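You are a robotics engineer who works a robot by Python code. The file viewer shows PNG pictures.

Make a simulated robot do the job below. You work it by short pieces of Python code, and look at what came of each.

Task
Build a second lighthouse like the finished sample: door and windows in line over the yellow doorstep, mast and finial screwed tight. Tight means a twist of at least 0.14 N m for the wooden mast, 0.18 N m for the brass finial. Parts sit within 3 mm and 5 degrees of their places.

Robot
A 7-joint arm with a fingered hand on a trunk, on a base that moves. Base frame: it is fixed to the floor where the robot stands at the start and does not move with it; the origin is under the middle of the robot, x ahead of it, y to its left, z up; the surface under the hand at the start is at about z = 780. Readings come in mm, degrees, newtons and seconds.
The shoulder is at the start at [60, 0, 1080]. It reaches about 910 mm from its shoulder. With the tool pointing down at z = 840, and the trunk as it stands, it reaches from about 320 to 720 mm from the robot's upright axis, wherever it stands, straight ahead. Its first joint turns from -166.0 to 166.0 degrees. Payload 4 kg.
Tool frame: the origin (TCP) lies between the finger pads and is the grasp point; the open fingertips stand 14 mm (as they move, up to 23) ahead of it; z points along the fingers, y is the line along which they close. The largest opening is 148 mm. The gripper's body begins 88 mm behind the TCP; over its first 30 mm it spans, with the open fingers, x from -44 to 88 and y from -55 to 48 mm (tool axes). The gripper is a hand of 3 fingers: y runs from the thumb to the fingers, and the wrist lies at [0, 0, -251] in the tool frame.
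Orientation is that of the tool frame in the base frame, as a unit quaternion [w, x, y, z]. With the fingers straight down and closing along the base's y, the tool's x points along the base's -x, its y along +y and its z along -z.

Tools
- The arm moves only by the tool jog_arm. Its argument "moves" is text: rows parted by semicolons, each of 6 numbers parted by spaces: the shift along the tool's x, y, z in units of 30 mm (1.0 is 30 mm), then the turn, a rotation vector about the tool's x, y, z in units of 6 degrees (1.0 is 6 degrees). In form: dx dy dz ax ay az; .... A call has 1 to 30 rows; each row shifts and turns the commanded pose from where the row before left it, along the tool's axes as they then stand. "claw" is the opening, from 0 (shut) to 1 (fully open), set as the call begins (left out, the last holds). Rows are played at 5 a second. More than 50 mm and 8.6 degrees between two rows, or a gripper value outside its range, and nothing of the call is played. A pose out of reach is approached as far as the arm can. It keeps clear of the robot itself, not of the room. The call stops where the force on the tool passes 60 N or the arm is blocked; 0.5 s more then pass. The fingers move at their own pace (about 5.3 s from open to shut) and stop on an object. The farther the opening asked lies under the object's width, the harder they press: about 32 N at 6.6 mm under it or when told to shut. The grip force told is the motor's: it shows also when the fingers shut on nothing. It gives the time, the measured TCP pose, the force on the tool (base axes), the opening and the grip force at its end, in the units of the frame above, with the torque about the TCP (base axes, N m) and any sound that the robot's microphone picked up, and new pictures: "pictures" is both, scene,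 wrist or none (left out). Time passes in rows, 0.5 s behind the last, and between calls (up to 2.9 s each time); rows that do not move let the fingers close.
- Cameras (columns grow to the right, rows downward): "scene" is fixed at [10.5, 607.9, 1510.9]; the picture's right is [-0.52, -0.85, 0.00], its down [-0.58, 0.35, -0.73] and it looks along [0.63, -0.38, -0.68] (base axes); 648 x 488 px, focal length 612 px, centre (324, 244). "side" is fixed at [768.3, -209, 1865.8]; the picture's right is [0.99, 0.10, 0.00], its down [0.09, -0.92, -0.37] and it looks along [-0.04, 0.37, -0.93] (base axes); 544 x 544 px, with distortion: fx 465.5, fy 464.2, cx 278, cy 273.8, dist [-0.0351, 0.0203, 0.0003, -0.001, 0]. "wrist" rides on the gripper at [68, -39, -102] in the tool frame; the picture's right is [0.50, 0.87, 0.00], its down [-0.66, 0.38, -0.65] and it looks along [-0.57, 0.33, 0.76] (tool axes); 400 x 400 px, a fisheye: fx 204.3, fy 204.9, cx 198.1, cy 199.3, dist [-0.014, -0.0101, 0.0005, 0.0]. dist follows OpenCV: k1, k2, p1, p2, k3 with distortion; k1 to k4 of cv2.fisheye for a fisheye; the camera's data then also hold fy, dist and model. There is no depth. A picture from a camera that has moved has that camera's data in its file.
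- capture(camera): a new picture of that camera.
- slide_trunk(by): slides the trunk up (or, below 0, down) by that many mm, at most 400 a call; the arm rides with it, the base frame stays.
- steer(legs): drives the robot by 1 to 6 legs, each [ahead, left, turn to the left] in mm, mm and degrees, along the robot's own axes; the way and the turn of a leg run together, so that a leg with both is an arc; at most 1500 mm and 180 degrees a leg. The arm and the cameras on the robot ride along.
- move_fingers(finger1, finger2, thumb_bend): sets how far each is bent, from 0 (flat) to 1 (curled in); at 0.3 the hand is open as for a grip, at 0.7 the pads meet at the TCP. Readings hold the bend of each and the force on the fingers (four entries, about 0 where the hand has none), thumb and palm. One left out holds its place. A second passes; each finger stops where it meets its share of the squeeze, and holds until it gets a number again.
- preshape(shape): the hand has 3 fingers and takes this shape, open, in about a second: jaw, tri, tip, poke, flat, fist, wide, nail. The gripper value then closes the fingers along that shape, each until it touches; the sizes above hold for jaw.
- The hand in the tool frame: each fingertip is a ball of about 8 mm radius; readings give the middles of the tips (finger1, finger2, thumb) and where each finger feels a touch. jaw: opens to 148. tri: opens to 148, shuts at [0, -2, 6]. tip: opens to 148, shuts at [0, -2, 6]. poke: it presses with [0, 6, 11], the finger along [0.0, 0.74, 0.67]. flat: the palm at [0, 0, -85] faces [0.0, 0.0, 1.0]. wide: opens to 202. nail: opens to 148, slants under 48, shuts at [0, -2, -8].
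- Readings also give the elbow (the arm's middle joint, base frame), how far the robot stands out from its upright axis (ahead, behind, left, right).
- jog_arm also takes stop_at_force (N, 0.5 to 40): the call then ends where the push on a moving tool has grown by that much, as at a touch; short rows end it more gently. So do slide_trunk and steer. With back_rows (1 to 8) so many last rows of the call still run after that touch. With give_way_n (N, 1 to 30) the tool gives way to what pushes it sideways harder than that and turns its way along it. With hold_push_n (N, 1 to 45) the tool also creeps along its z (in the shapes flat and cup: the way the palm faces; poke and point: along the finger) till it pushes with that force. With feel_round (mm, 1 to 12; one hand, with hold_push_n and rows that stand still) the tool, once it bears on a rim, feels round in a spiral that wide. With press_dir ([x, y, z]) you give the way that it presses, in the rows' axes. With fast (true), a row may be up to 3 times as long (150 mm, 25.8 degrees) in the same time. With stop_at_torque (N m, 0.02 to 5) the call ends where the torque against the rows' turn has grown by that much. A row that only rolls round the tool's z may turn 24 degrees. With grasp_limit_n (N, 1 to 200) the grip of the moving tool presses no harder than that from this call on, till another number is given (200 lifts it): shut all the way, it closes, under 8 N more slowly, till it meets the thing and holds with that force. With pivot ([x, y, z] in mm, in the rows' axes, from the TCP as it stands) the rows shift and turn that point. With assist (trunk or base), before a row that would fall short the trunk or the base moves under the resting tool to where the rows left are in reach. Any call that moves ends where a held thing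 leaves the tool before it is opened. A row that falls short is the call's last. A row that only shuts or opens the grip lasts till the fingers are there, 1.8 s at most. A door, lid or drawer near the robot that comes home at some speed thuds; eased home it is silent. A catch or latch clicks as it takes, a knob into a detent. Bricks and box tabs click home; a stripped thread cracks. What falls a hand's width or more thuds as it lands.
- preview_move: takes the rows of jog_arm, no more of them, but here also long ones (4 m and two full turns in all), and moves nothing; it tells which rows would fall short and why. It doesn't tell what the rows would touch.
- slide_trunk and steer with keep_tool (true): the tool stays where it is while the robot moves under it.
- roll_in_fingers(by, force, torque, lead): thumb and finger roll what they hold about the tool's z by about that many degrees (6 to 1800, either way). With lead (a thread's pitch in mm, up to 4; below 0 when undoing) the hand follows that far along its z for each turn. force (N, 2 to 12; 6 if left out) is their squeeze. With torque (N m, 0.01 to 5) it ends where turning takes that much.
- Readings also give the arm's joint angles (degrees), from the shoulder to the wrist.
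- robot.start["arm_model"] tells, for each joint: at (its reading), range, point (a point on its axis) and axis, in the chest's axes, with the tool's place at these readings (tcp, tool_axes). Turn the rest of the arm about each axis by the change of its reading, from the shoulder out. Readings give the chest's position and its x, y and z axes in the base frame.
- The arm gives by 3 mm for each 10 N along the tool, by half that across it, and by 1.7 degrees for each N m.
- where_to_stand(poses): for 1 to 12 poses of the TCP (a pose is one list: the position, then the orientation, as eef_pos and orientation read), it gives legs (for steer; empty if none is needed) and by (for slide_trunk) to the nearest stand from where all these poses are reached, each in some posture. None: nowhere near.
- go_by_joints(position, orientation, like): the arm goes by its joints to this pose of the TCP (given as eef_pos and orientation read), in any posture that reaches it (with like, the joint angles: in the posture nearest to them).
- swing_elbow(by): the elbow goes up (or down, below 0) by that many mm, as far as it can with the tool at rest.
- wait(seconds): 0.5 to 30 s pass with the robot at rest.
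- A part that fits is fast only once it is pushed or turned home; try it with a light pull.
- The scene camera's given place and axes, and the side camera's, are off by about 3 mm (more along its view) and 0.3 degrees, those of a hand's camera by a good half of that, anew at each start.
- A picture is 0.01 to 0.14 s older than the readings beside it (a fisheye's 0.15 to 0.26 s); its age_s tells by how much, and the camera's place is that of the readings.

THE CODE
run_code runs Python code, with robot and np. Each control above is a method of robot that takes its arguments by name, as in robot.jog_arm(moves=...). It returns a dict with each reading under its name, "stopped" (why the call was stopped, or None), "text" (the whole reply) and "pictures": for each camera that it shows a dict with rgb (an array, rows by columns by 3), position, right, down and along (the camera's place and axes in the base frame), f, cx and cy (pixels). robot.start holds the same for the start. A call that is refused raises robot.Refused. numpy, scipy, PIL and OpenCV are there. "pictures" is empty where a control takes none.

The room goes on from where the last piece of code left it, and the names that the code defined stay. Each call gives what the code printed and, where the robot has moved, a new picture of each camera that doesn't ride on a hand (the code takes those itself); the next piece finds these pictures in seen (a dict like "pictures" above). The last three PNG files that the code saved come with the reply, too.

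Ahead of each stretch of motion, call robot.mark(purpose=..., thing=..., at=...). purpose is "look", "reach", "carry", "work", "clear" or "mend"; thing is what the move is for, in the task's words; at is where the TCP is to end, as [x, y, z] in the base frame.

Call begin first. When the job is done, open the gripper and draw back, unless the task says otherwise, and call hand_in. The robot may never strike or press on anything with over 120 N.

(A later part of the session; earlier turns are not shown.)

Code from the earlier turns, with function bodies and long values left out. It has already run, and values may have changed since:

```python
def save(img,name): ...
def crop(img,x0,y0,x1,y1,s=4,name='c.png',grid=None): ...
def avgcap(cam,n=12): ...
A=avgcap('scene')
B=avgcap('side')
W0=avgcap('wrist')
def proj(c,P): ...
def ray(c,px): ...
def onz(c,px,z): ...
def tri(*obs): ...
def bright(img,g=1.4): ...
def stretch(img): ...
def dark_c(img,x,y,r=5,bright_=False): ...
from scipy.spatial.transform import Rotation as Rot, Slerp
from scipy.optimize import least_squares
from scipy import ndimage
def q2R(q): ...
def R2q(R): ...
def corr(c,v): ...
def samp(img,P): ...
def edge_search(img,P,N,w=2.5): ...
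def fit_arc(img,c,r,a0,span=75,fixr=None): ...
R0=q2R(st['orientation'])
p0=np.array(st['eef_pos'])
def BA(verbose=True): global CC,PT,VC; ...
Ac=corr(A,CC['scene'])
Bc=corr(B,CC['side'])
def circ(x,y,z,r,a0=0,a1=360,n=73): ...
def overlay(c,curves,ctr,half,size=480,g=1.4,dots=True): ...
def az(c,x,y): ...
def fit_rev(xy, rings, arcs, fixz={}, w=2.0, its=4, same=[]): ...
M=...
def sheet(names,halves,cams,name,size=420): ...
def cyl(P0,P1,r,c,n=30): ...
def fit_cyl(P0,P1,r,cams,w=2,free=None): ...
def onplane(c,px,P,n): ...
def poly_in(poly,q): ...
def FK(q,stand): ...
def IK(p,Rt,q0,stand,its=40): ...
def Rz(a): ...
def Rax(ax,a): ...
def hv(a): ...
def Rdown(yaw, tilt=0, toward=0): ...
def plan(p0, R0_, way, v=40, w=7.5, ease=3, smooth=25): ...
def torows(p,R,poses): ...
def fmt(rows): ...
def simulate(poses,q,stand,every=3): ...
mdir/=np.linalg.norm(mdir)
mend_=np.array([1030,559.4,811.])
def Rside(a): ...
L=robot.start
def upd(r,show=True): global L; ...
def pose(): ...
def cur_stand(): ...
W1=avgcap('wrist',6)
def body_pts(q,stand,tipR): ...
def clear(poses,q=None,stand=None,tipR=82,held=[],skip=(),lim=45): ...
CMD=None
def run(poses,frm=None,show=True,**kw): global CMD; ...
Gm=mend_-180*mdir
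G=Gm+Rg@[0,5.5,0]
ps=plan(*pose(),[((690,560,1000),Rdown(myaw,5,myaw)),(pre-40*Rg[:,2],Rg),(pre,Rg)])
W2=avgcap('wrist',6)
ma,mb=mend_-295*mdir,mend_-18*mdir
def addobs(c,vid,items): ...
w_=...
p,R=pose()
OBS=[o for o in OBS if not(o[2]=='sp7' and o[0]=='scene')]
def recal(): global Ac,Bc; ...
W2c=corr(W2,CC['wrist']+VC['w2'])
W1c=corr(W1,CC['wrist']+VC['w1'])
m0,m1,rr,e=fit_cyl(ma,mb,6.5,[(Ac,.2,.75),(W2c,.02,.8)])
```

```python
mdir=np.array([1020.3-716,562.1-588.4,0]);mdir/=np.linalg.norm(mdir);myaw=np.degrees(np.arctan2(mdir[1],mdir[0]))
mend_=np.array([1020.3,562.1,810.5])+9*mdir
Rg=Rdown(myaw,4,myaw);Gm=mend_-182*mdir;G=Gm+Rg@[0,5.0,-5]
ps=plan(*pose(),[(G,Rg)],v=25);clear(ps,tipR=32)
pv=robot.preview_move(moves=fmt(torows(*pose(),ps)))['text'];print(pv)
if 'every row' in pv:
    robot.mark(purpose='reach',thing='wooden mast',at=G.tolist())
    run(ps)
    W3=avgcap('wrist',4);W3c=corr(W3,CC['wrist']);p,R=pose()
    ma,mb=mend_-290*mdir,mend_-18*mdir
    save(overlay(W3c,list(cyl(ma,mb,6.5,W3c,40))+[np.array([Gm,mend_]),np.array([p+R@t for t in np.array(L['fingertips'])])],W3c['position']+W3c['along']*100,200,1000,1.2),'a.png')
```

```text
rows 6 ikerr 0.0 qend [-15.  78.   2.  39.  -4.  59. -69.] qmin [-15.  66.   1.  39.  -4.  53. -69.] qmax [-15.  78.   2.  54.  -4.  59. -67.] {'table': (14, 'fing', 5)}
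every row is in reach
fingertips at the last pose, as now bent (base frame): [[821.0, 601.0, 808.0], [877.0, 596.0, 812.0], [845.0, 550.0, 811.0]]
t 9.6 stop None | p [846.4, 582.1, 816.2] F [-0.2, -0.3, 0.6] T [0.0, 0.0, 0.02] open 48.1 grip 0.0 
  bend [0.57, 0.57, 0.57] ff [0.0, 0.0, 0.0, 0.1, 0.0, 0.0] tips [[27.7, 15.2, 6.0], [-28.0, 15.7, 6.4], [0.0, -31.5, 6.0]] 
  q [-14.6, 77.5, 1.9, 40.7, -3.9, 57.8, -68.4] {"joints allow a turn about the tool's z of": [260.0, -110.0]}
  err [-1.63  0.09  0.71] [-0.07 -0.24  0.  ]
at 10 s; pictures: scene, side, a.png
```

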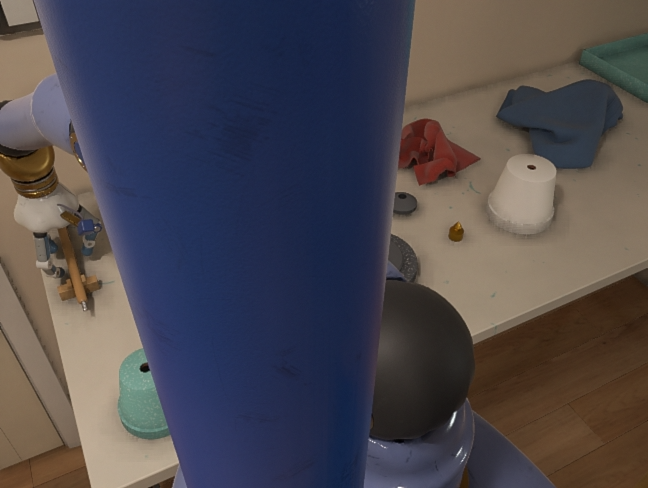

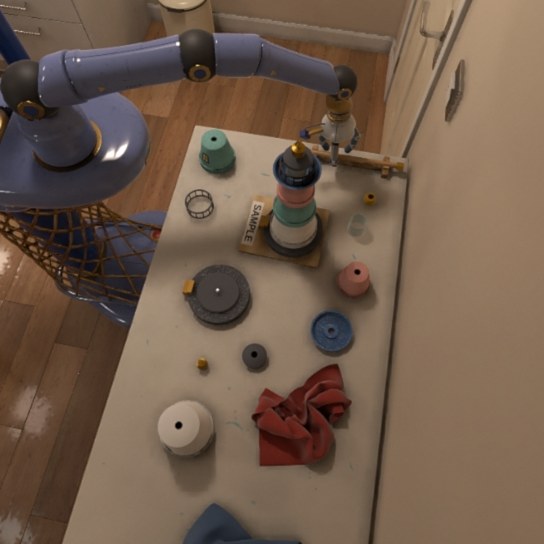

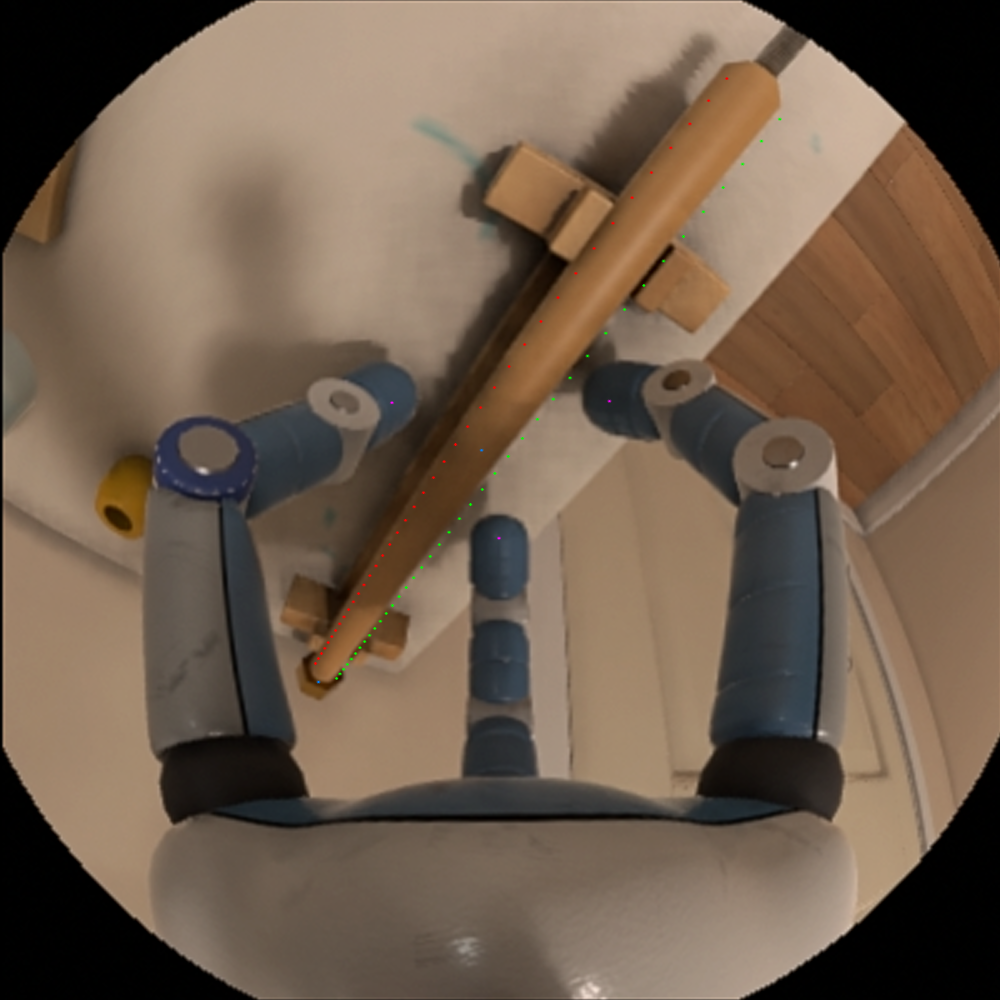

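```python
addobs(W3,'w3',[('sp7',6,.4),('sp9',6,.4),('bead',7,.4)])
print(R.T@(W3['position']-p),R.T@W3['along'],R.T@W3['right'])
print(R0.T@(W0['position']-p0),R0.T@W0['along'],R0.T@W0['right'])
OBS.append(('wrist',W3,'board3',np.array([18.5,96.5]),.7,'w3'))
for n,a,w2,w3 in [('wt',(82.2,300),(273,32.2),(305,27)),('r1',(95,274.5),(200,67),(194,77.5)),('r2',(57,286.5),(259.5,103.5),(278,132.5))]:
    OBS.append(('scene',A,n,np.array(a),.7,None));OBS.append(('wrist',W2,n,np.array(w2),.7,'w2'));OBS.append(('wrist',W3,n,np.array(w3),.7,'w3'))
BA();recal();print(VC)
W3c=corr(W3,CC['wrist']+VC['w3']);W2c=corr(W2,CC['wrist']+VC['w2'])
```

```text
sp7 [149.4  161.26] [6.35 3.95]
sp9 [326.26  57.27] [-1.47  0.02]
bead [ 47.42 206.2 ] [-1.68  0.74]
[  66.25  -39.56 -102.66] [-0.57  0.33  0.76] [ 0.5   0.87 -0.  ]
[  65.7  -37.7 -104.5] [-0.57  0.33  0.76] [0.5  0.87 0.  ]
  big wrist w2 sp7 [0.66 0.47]
  big wrist w3 sp7 [-6.91 -2.22]
{'scene': array([ 4.03,  0.42, -0.08,  0.04,  0.48, -0.04]), 'side': array([ 0.83, -0.46, -1.35, -0.08, -0.01, -0.21]), 'wrist': array([ 0.26, -1.18, -1.52, -0.15,  0.12,  0.01])} table 780.9462926367315 cost 62.263829130879294
bead [944.09 457.42 808.02]
board1 [615.65 274.74 788.49]
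board2 [636.87 441.25 788.57]
board3 [840.62 416.48 789.78]
corner [1050.92  609.58  780.95]
nut [1020.22  561.74  811.19]
pink [911.6  219.61 853.12]
r1 [788.66 552.38 802.4 ]
r2 [794.49 612.17 801.56]
roof [691.48   8.67 807.2 ]
sampletip [ 749.47  342.16 1160.02]
saucer [864.64  87.91 791.75]
sp1 [566.56 433.59 780.94]
sp2 [656.29 513.47 780.96]
sp3 [642.2  -70.57 780.95]
sp4 [495.67  61.44 780.94]
sp5 [488.05 222.86 780.94]
sp6 [433.26  16.57 780.96]
sp7 [869.4  547.49 780.94]
sp8 [893.78 514.9  780.95]
sp9 [730.85 619.36 780.94]
stud [586.51 150.6  825.03]
teal [519.42 551.07 868.39]
white [ 564.12 -167.19  886.39]
wt [733.03 585.25 812.36]
{'w0': array([ 0.26, -0.13, -0.13, -0.  ,  0.04, -0.  ]), 'w1': array([-0.1 ,  0.22, -0.08, -0.03, -0.02,  0.02]), 'w2': array([-0.76,  0.06,  0.2 , -0.03,  0.02, -0.07]), 'w3': array([ 0.58, -0.28, -0.04,  0.04, -0.02,  0.05])}
at 10 s; pictures: none, as the robot has not moved
```

```python
OBS=[o for o in OBS if not(o[2]=='sp7' and o[5]=='w3')];BA(False);recal()
def rel(d,Rw=None,n=1,hold=0,**kw):
    p,R=CMD;d=np.array(d,float);rv=np.zeros(3) if Rw is None else Rot.from_matrix(Rw).as_rotvec()
    ps=[(p+d*(i+1)/n,Rot.from_rotvec(rv*(i+1)/n).as_matrix()@R) for i in range(n)]
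    return run(ps+[ps[-1]]*hold,frm=CMD,**kw)
CMD=pose()
rel([0,-2.5,-0.5],hold=8,claw=0,grasp_limit_n=25)
W4=avgcap('wrist',2);crop(bright(W4['rgb']),0,0,400,400,2,'a.png',20)
```

```text
t 11.8 stop None | p [848.0, 578.9, 814.5] F [0.7, -0.1, 0.1] T [0.01, 0.02, -0.05] open 14.6 grip 25.1 
  bend [0.7, 0.72, 0.64] ff [0.0, 23.7, 0.0, 0.0, 21.7, 0.0] tips [[7.9, 5.1, 2.8], [-1.6, 5.1, 3.8], [0.2, -16.5, 4.6]] 
  q [-14.4, 77.5, 1.9, 40.8, -3.9, 57.7, -68.6] {'mean force': [0.08, 0.28, 0.39], 'touch': [None, [-0.4, 3.7, 3.3], [-0.5, -11.4, 5.1]], "joints allow a turn about the tool's z of": [260.0, -110.0]}
  err [ 1.6 -0.7 -1.2] [0. 0. 0.]
at 12 s; pictures: scene, side, a.png
```

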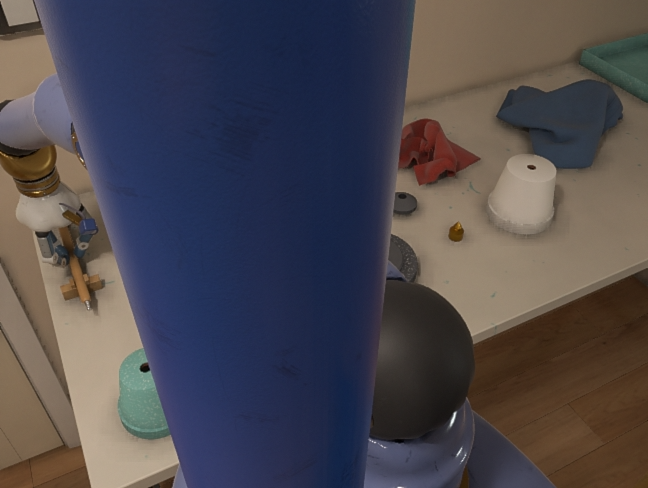

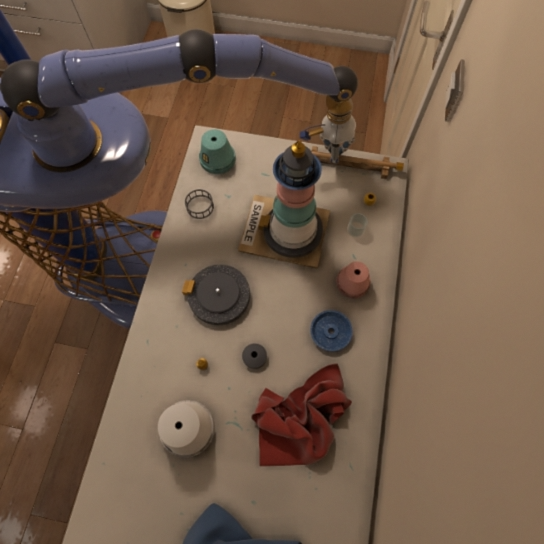

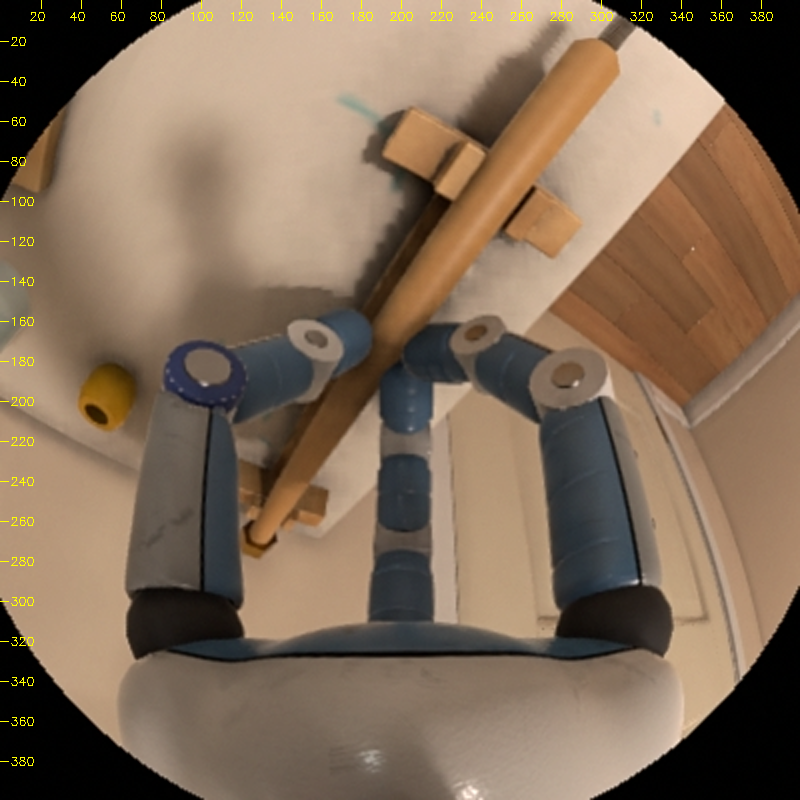

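```python
print(L['text'])
CAMT=[R0.T@(W0['position']-p0),R.T@(W3['position']-p)]
p,R=pose();CAMT.append(R.T@(W4['position']-p));print(CAMT)
def toolcam(c):
    # the wrist camera expressed in the tool frame
    d=dict(c);d['position']=np.mean(CAMT,0)
    for k in('right','down','along'): d[k]=R0.T@W0[k]
    return corr(d,CC['wrist'])
T4=toolcam(W4)
def ball(c,P,r,n=30):
    P=np.array(P,float);d=P-c['position'];d/=np.linalg.norm(d);u=np.cross(d,[0.3,0.5,0.8]);u/=np.linalg.norm(u);v=np.cross(d,u);a=np.linspace(0,2*np.pi,n)[:,None]
    return P+r*(np.cos(a)*u+np.sin(a)*v)
save(np.hstack([overlay(T4,[ball(T4,t,8) for t in L['fingertips']]+[np.array([t for t in L['touch'] if t])],[0,-4,0],60,720,1.7),overlay(toolcam(W3),[ball(T4,t,8) for t in [[27.7, 15.2, 6.0], [-28.0, 15.7, 6.4], [0.0, -31.5, 6.0]]],[0,0,0],85,720,1.7)]),'a.png')
save(np.hstack([crop(bright(A['rgb']),10,180,130,320,6,None,10),crop(bright(seen['scene']['rgb']),10,180,130,320,6,None,10)]),'b.png')
```

```text
time_s: 11.8
eef_pos: [848.0, 578.9, 814.5]
orientation: [0.037, 0.043, 0.998, -0.002]
ft_force: [0.7, -0.1, 0.1]
mean force: [0.08, 0.28, 0.39]
torque: [0.01, 0.02, -0.05]
opening: 14.6
finger_force: 25.1
shape: jaw
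bend: [0.7, 0.72, 0.64]
finger forces: [0.0, 23.7, 0.0, 0.0, 21.7, 0.0]
fingertips: [[7.9, 5.1, 2.8], [-1.6, 5.1, 3.8], [0.2, -16.5, 4.6]]
touch: [-, [-0.4, 3.7, 3.3], [-0.5, -11.4, 5.1]]
joint angles: [-14.4, 77.5, 1.9, 40.8, -3.9, 57.7, -68.6]
elbow: [538.6, 501.5, 1186.6]
joints allow a turn about the tool's z of: [260.0, -110.0]
trunk travel left (down, up): [-584.0, 6.0]
robot x, y, heading: [150.4, 417.8, 0.0]
stands out: [742.0, 336.0, 333.0, 296.0]
chest position: [150.7, 418.4, 1148.4]
chest axes: [[1.0, -0.004, -0.0001], [0.004, 1.0, -0.0001], [0.0001, 0.0001, 1.0]]
[array([  65.7,  -37.7, -104.5]), array([  66.25,  -39.56, -102.66]), array([  67.2 ,  -37.95, -104.03])]
at 12 s; pictures: a.png, b.png
```

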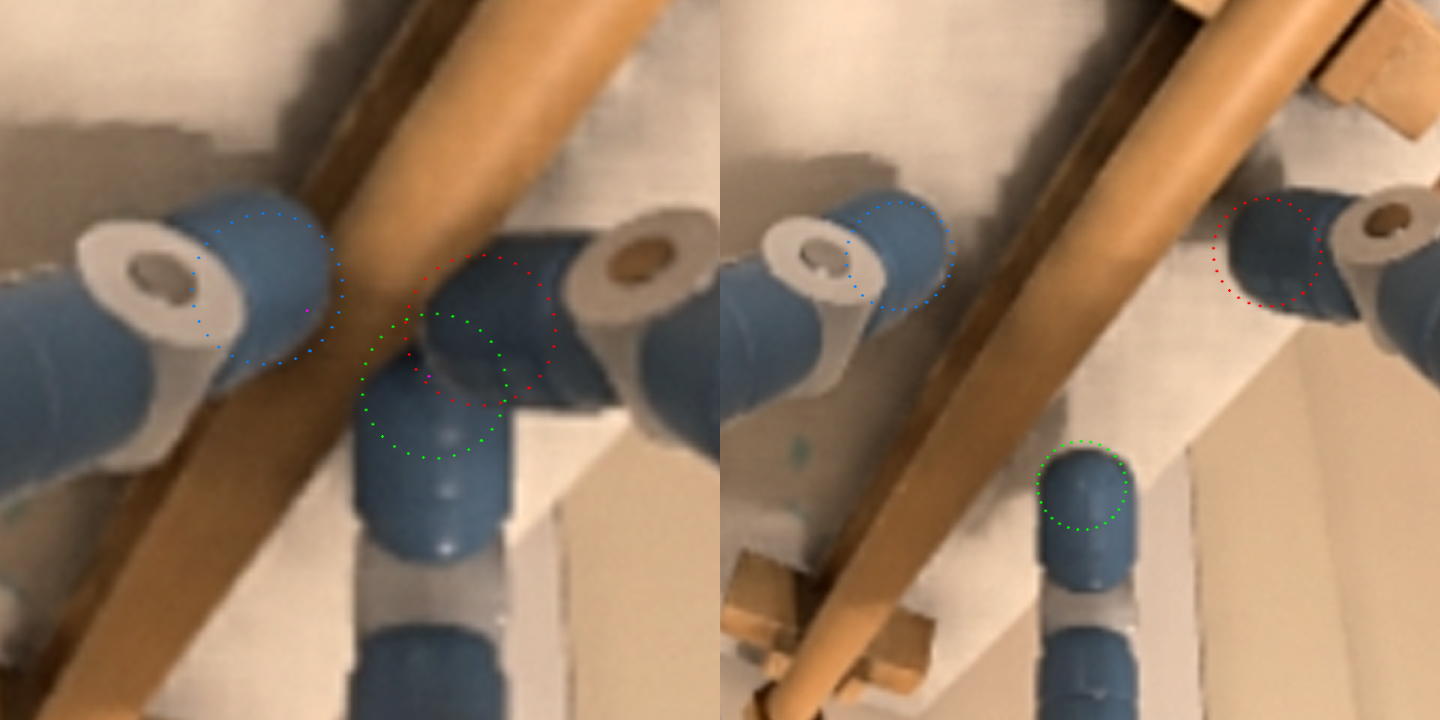

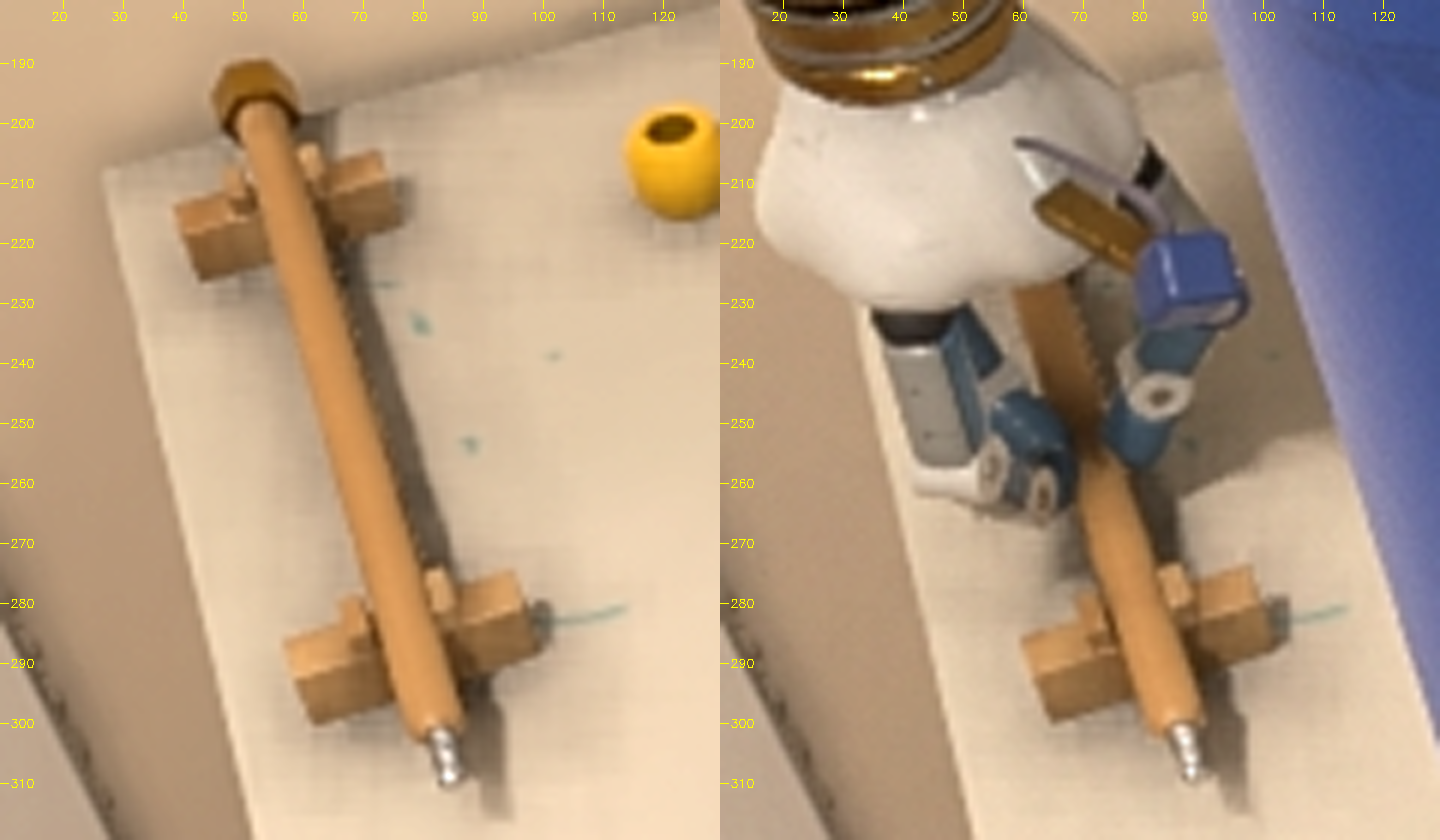

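```python
robot.mark(purpose='carry',thing='wooden mast',at=[586,150,1000])
rel([-3,0,22],n=3,hold=2,grasp_limit_n=32)
W5=avgcap('wrist',2);save(np.hstack([crop(bright(W4['rgb']),0,0,400,400,2,None,20),crop(bright(W5['rgb']),0,0,400,400,2,None,20)]),'a.png')
```

```text
t 13.1 stop None | p [843.6, 579.7, 838.6] F [0.8, -0.7, -1.1] T [0.02, 0.04, -0.01] open 14.7 grip 32.0 
  bend [0.7, 0.72, 0.65] ff [0.0, 0.0, 0.0, 0.0, 29.1, 0.1] tips [[7.9, 5.1, 2.8], [-2.0, 5.8, 4.0], [-0.1, -15.9, 5.2]] 
  q [-14.4, 73.6, 2.0, 44.7, -3.9, 57.7, -68.5] {'mean force': [-0.14, -0.06, -0.61], 'touch': [None, None, [0.4, -11.6, 6.0]], "joints allow a turn about the tool's z of": [260.0, -110.0]}
  err [0.2 0.1 0.9] [ 0.11 -0.    0.  ]
at 13 s; pictures: scene, side, a.png
```

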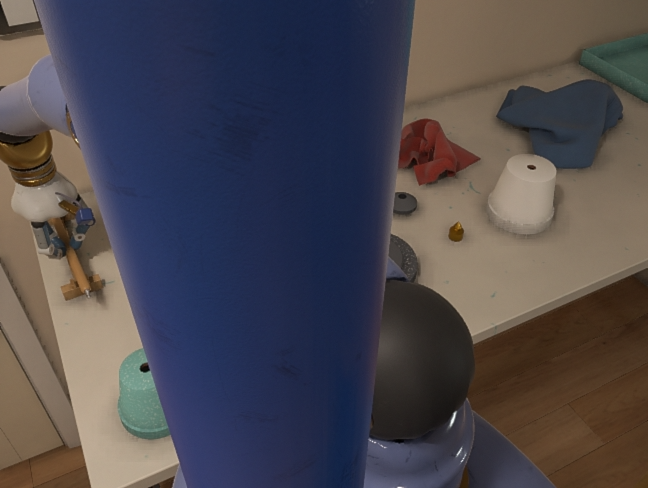

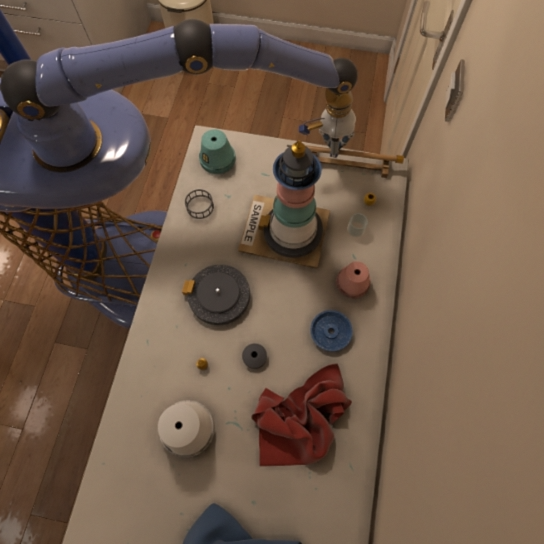

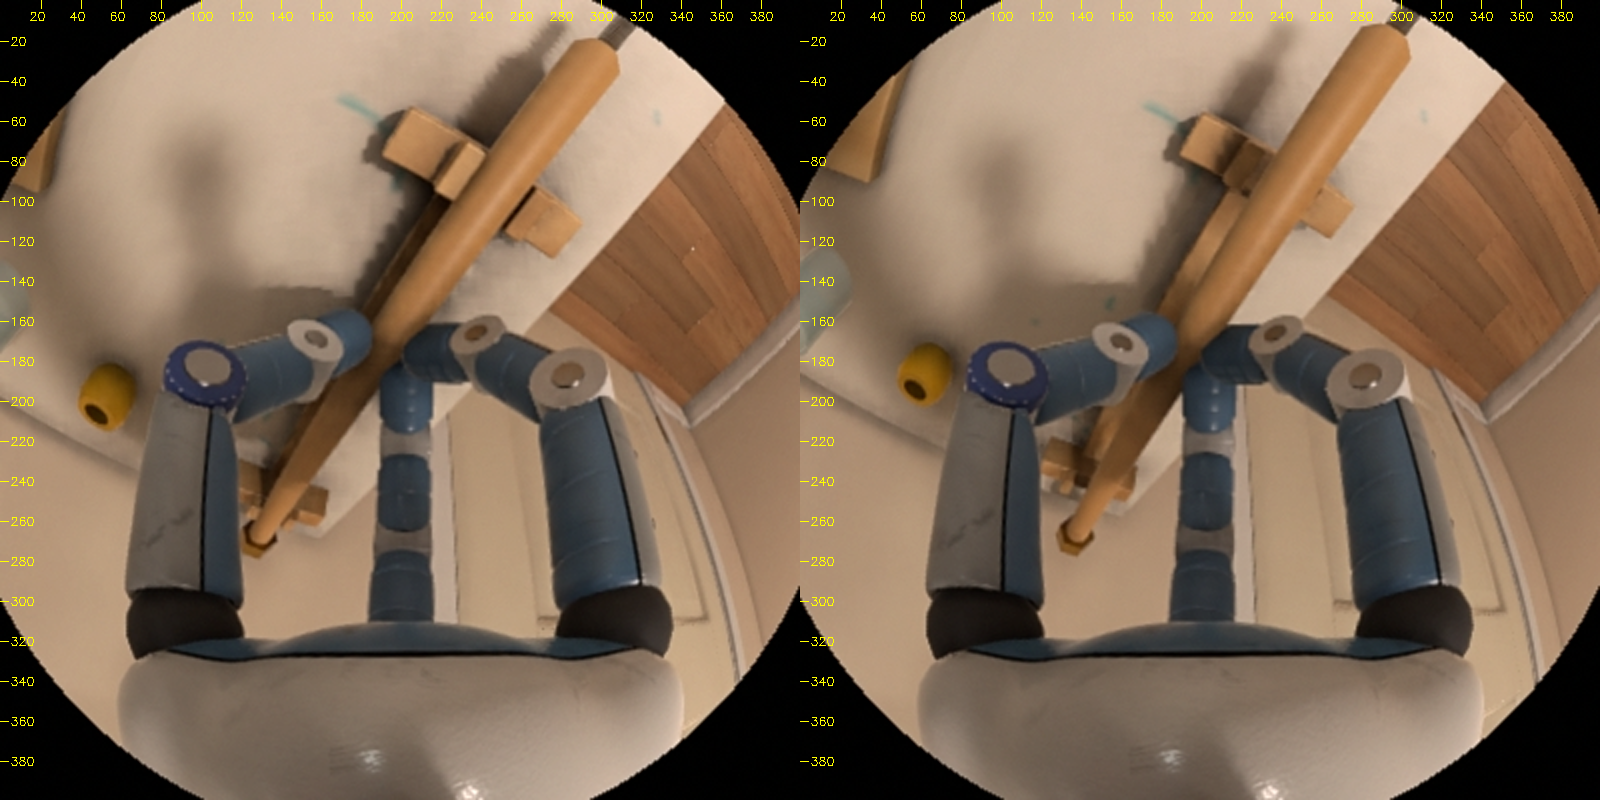

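```python
p,R=pose()
up_t=Rg.T@(-mdir);print(up_t)
def align(a,b):
    a=a/np.linalg.norm(a);b=b/np.linalg.norm(b);c=np.cross(a,b);s=np.linalg.norm(c)
    return np.eye(3) if s<1e-9 else Rot.from_rotvec(c/s*np.arctan2(s,a@b)).as_matrix()
Ru=Rside(-70);Ru=align(Ru@up_t,np.array([0,0,1.]))@Ru
sl=Slerp([0,1],Rot.from_matrix([R,Ru]))
ps=plan(p,R,[(p+[-15,0,50],None),((730,570,985),sl(.25).as_matrix()),((650,535,1045),sl(.62).as_matrix()),((600,465,1050),Ru)],v=35,w=7)
held=[(np.array([0,-5,5])+up_t*s,10) for s in np.linspace(-182,135,20)]
clear(ps,tipR=15,held=held,lim=80)
pv=robot.preview_move(moves=fmt(torows(p,R,ps)))['text'];print(pv)
```

```text
[ 1.   -0.   -0.07]
rows 24 ikerr 0.0 qend [ -47.   46.   -4.  114.  -66.   92. -110.] qmin [ -47.   46.   -4.   46.  -66.   57. -110.] qmax [-14.  72.   2. 114.  -4.  97. -68.] {'wall': (15, 'held', 0), 'table': (46, 'fing', 0), 'teal': (72, 'held', 21)}
every row is in reach
fingertips at the last pose, as now bent (base frame): [[597.0, 460.0, 1058.0], [596.0, 460.0, 1048.0], [618.0, 466.0, 1050.0]]
at 13 s; pictures: scene, side
```

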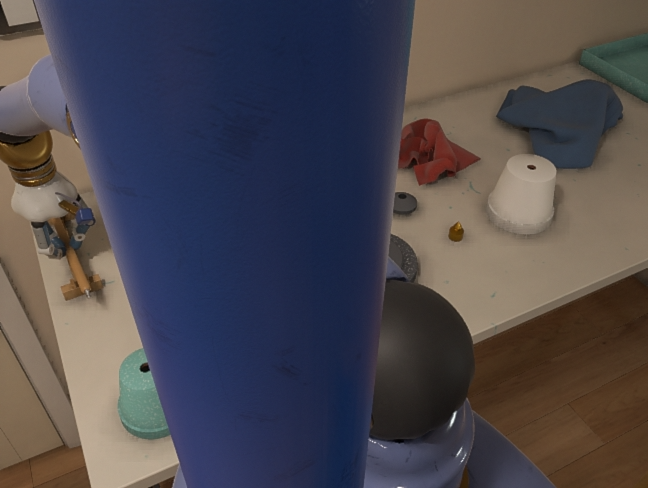

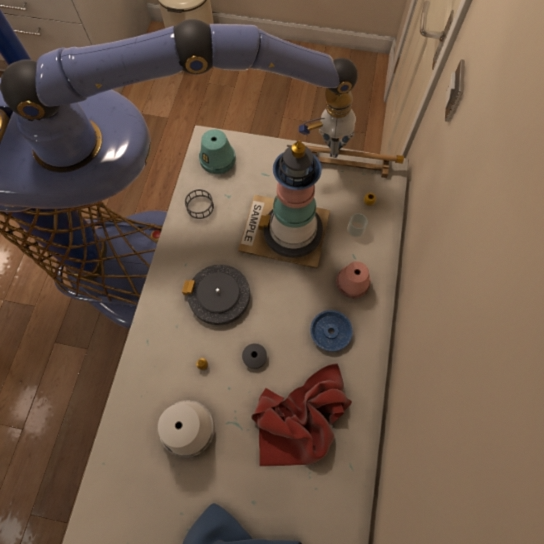

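```python
r=run(ps)
if not r['stopped'] and r['opening']>8:
    upd(robot.steer(legs=[[-17,-308,0]]))
def look(n=5,cams=('scene','side','wrist')):
    global a_,b_,w_,t_
    if 'scene' in cams: a_=corr(avgcap('scene',n),CC['scene'])
    if 'side' in cams: b_=corr(avgcap('side',n),CC['side'])
    if 'wrist' in cams:
        global wraw
        wraw=avgcap('wrist',n);p,R=pose();CAMT.append(R.T@(wraw['position']-p));w_=corr(wraw,CC['wrist']);t_=toolcam(wraw)
look();crop(bright(w_['rgb']),0,0,400,400,3,'a.png',20)
```

```text
t 18.2 stop None | p [600.2, 464.8, 1049.2] F [-0.3, 0.9, -0.4] T [0.01, 0.0, 0.01] open 14.7 grip 32.2 
  bend [0.7, 0.72, 0.65] ff [0.0, 0.0, 0.0, 0.1, 29.4, 0.1] tips [[7.9, 5.1, 2.8], [-0.9, 5.9, 2.7], [-0.1, -15.9, 5.2]] 
  q [-47.9, 46.3, -5.6, 113.5, -65.1, 91.1, -110.1] {'touch': [None, None, [0.2, -12.5, 6.0]], "joints allow a turn about the tool's z of": [360.0, -60.0]}
  err [ 0.2 -0.2 -0.8] [-0.47 -0.21  0.17]
t 20.7 stop None | p [582.2, 154.1, 1051.4] F [-0.6, -0.4, -1.3] T [0.0, -0.05, 0.01] open 14.7 grip 31.8 
  bend [0.7, 0.72, 0.65] ff [0.0, 0.0, 0.1, 0.1, 29.4, 0.0] tips [[7.9, 5.1, 2.8], [-0.9, 5.9, 2.7], [-0.1, -15.9, 5.2]] 
  q [-47.9, 46.2, -5.6, 113.5, -65.1, 91.1, -110.2] {'touch': [None, None, [0.8, -11.8, 6.9]]}
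at 21 s; pictures: scene, side, a.png
```

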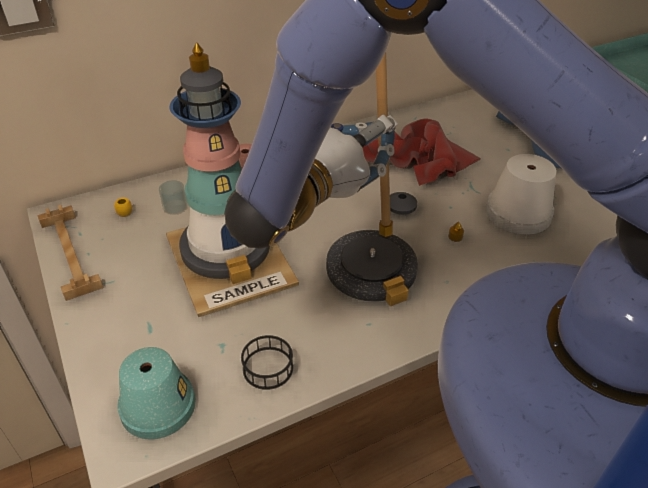

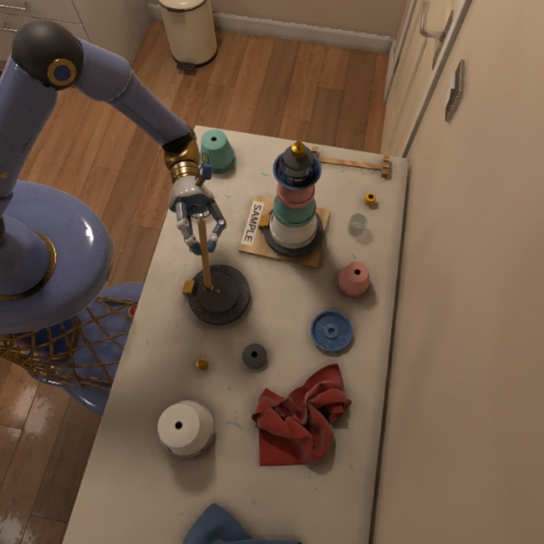

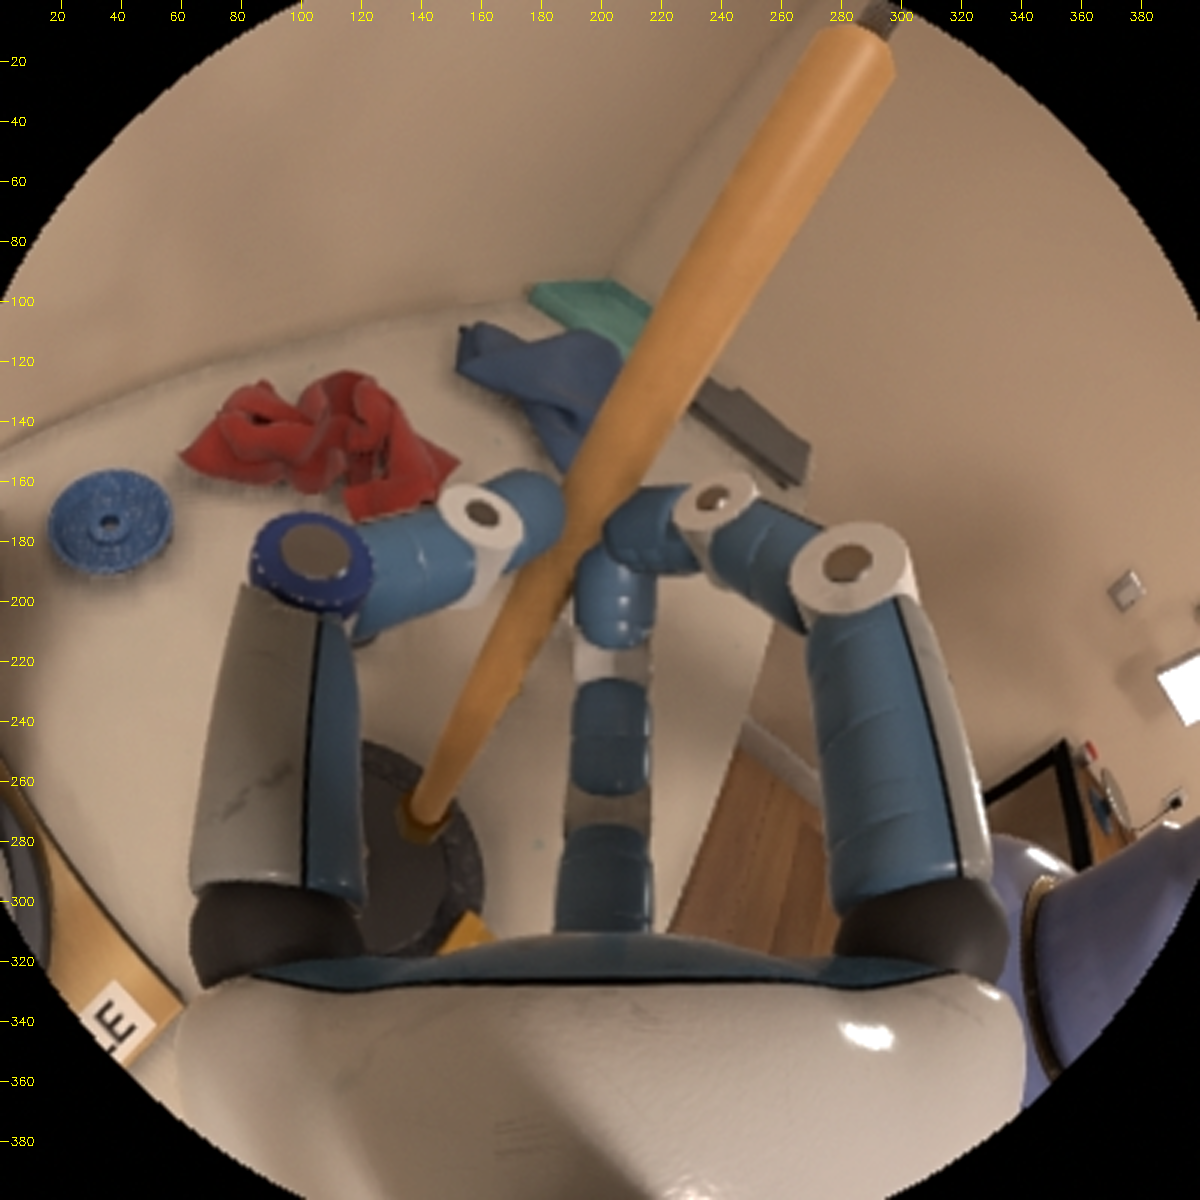

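```python
save(np.hstack([crop(bright(a_['rgb']),345,170,415,270,9,None,10),crop(bright(b_['rgb']),175,205,245,305,9,None,10)]),'a.png')
p,R=pose()
N0,e=tri((a_,(386,229)),(b_,(209.3,287)),(w_,(140.5,271.5)));print(N0,e)
g=p+R@[0,-5.2,4.5];u=(g-N0)/np.linalg.norm(g-N0);print(g,u,np.linalg.norm(g-N0))
def orange(c):
    d=dict(c);f=c['rgb'].astype(float);d['rgb']=f;return d
m0,m1,rr,e=fit_cyl(N0,N0+280*u,6.5,[(a_,.08,.35),(a_,.72,.95),(b_,.1,.45),(w_,.08,.45),(w_,.8,.98)]);print(m0,m1,rr,e,(m1-m0)/280)
save(np.hstack([overlay(c,list(cyl(m0,m1,6.5,c)),(m0+m1)/2+[0,0,dz],h,560) for c,h,dz in ((a_,110,0),(b_,50,0),(w_,150,45))]),'b.png')
```

```text
[575.39 136.26 871.89] [array([-0.75, -0.54]), array([-0.46,  0.52]), array([-0.1 ,  0.52])]
[ 588.62  151.65 1051.12] [0.07 0.09 0.99] 180.37302259994004
[576.91 134.04 871.97] [ 597.53  153.71 1150.55] [6.97 6.94 5.66 6.8  6.41] 0.43256797187132645 [0.07 0.07 0.99]
at 21 s; pictures: a.png, b.png
```

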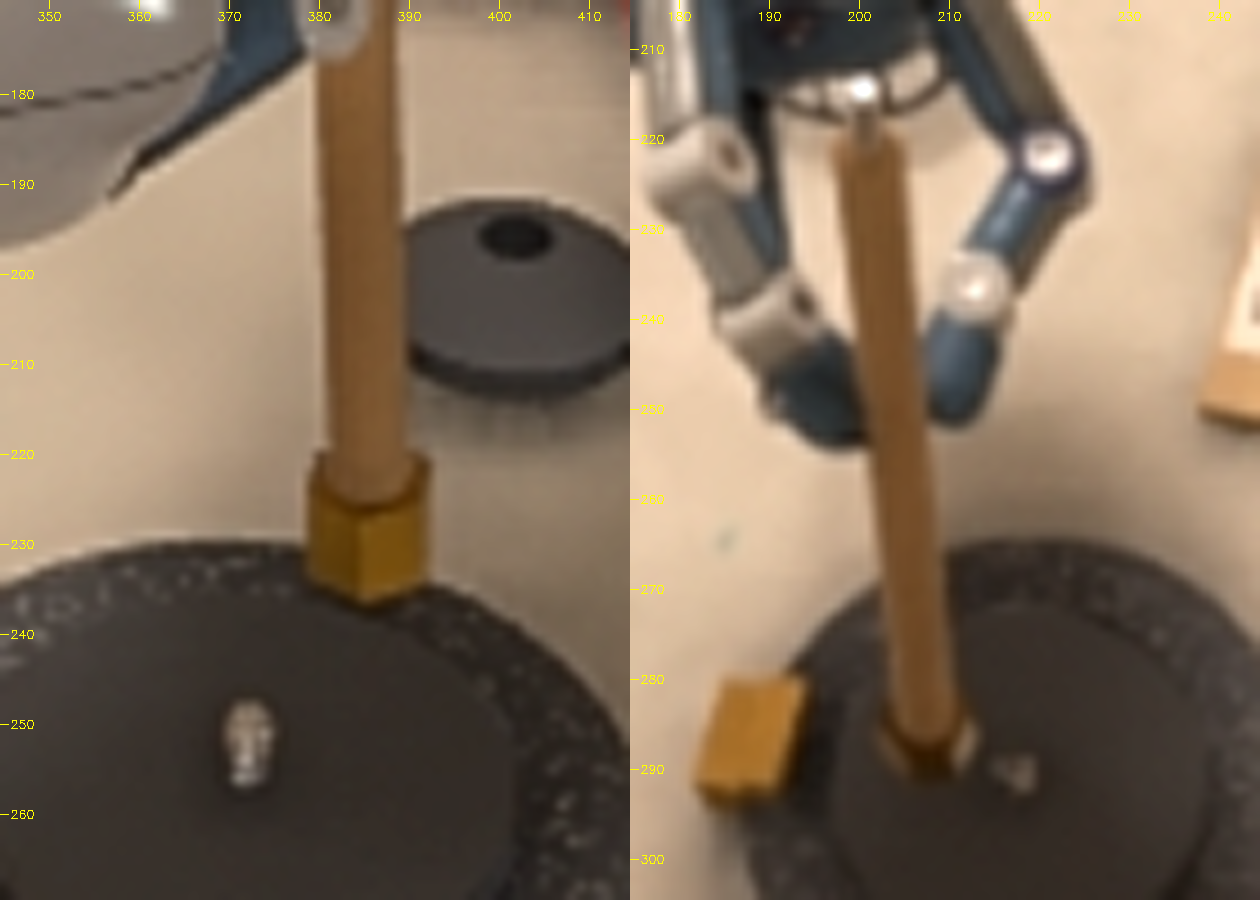

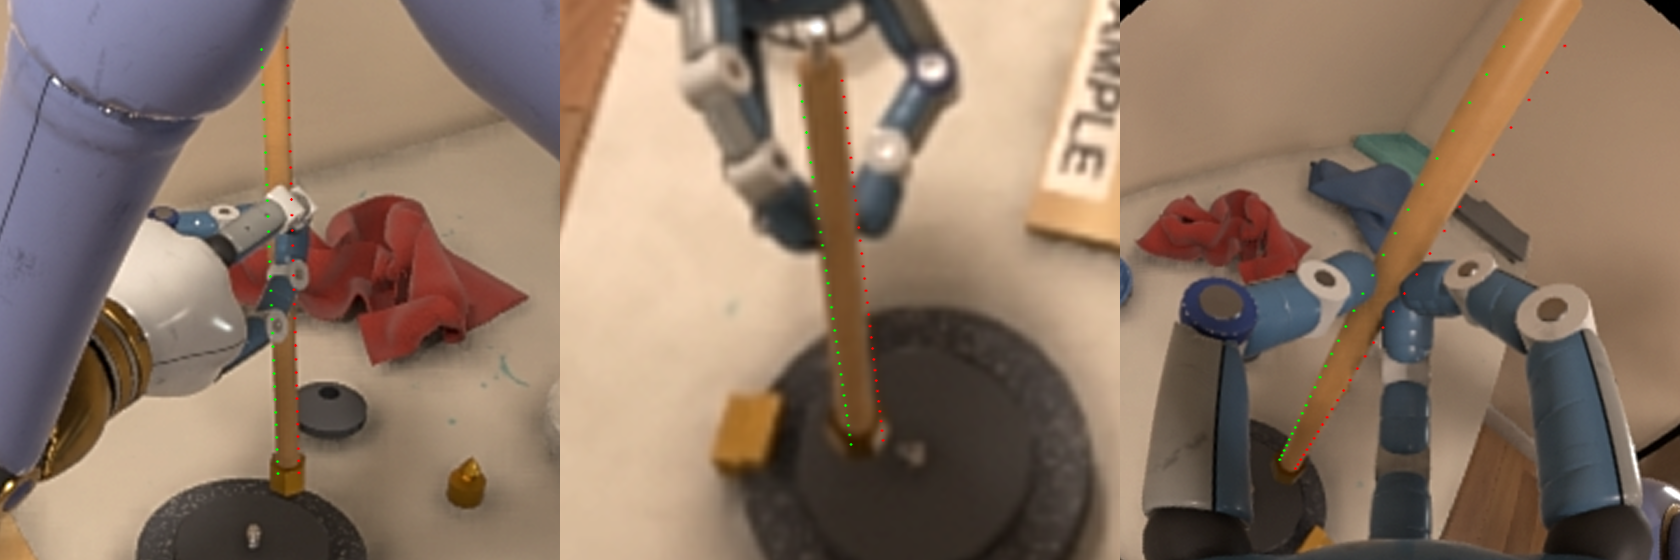

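```python
def mast_line(N0,u,cams,r=6.5):
    # centre-line fit on the orange colour, robust to background edges
    P0,P1=N0.copy(),N0+280*u
    for it in range(3):
        D=[]
        for c,t0,t1 in cams:
            f=c['rgb'].astype(float);o=((f[...,0]-f[...,2])/(f[...,0]+f[...,2]+10))
            X=np.linspace(P0+(P1-P0)*t0,P0+(P1-P0)*t1,14);e0,e1=[proj(c,k) for k in cyl(X[0],X[-1],r,c,14)]
            for t,a,b in zip(np.linspace(t0,t1,14),e0,e1):
                m=(a+b)/2;h=np.linalg.norm(a-b)/2;n=(a-b)/2/h;s=np.arange(-4,4.01,.1)
                def g(d):
                    Q=m+(s+d)[:,None]*n;return ndimage.map_coordinates(o,[Q[:,1],Q[:,0]],order=1)
                sc=g(h-.8)-g(h+.8)+g(-h+.8)-g(-h-.8);i=sc.argmax()
                if sc[i]>.1: D.append((c,t,m+s[i]*n,n))
        def res(v):
            a=P0+[v[0],v[1],0];b=P1+[v[2],v[3],0]
            return np.r_[[(proj(c,a+(b-a)*t)[0]-m)@n/(1.5 if c.get('model')=='fisheye' else .3) for c,t,m,n in D],v*.01]
        s_=least_squares(res,np.zeros(4),loss='soft_l1');v=s_.x;P0=P0+[v[0],v[1],0];P1=P1+[v[2],v[3],0]
    return P0,(P1-P0)/np.linalg.norm(P1-P0),np.sqrt(np.mean(s_.fun**2))
np.set_printoptions(precision=3,suppress=True)
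print(tri((b_,(200.7,219.5)),(w_,(290.5,9.5))))
print(mast_line(N0,u,[(a_,.08,.35),(a_,.72,.9),(b_,.1,.95)]))
N1,u1,e=mast_line(N0,u,[(a_,.08,.35),(a_,.72,.9),(b_,.1,.95),(w_,.08,.45),(w_,.75,.98)]);print(N1,u1,e)
bx,br,e=fit_rev((586.5,150.5),[(807,49.5),(801,74)],[(Ac,0,-70,70),(Bc,0,-80,80),(Ac,1,100,260),(Bc,1,100,200),(corr(W1,CC['wrist']+VC['w1']),1,100,260),(corr(W0,CC['wrist']+VC['w0']),1,100,260)],w=1.5);print(bx,br,e,PT['stud'])
```

```text
(array([ 600.993,  152.391, 1170.969]), [array([0.45, 0.07]), array([1.44, 0.66])])
(array([571.16 , 138.089, 871.895]), array([0.096, 0.053, 0.994]), np.float64(1.5728400818133497))
[574.573 135.61  871.895] [0.09  0.057 0.994] 2.0470064920421867
[586.266 150.273] [[803.545  48.725]
 [801.912  75.199]] 0.2768523148981368 [586.546 150.402 825.043]
at 21 s; pictures: none, as the robot has not moved
```

```python
def onsphere(c,px,C,r):
    d=ray(c,px);o=c['position']-C;b=o@d;s=-b-np.sqrt(b*b-o@o+r*r);return c['position']+s*d
T=onsphere(b_,(200.3,214.5),N0,305);u=(T-N0)/305;print(T,u,proj(a_,N0+u*260))
BX=np.array([586.4,150.35]);p,R=pose()
nut_t=R.T@(N0-9*u-p);up_t=R.T@u
Rn=align(u,np.array([0,0,1.]))@R;pn=np.r_[BX,831]-Rn@nut_t;print(pn)
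robot.mark(purpose='carry',thing='wooden mast',at=(pn-[0,0,15]).tolist())
run(plan(p,R,[(pn,Rn)],v=15,w=3))
look()
save(np.hstack([crop(bright(a_['rgb'],1.7),345,210,400,270,11,None,10),crop(bright(b_['rgb'],1.7),190,245,245,305,11,None,10)]),'a.png')
crop(bright(w_['rgb'],1.7),90,220,200,330,8,'b.png',10)
```

```text
[ 598.927  159.697 1175.081] [0.077 0.077 0.994] [[378.582  76.164]]
[ 579.283  154.325 1020.334]
t 22.0 stop None | p [578.8, 153.8, 1018.7] F [0.0, 0.0, -0.9] T [-0.03, 0.02, -0.01] open 14.7 grip 32.2 
  bend [0.7, 0.72, 0.65] ff [0.0, 0.1, 0.0, 0.0, 29.4, 0.0] tips [[7.9, 5.1, 2.8], [-0.9, 5.9, 2.7], [-0.1, -15.9, 5.2]] 
  q [-47.8, 49.0, -5.2, 113.5, -64.3, 87.6, -102.2] {'touch': [None, None, [0.9, -11.5, 6.1]], "joints allow a turn about the tool's z of": [360.0, -70.0]}
  err [-0.483 -0.525 -1.634] [-0.009  0.254  0.059]
at 22 s; pictures: scene, side, a.png, b.png
```

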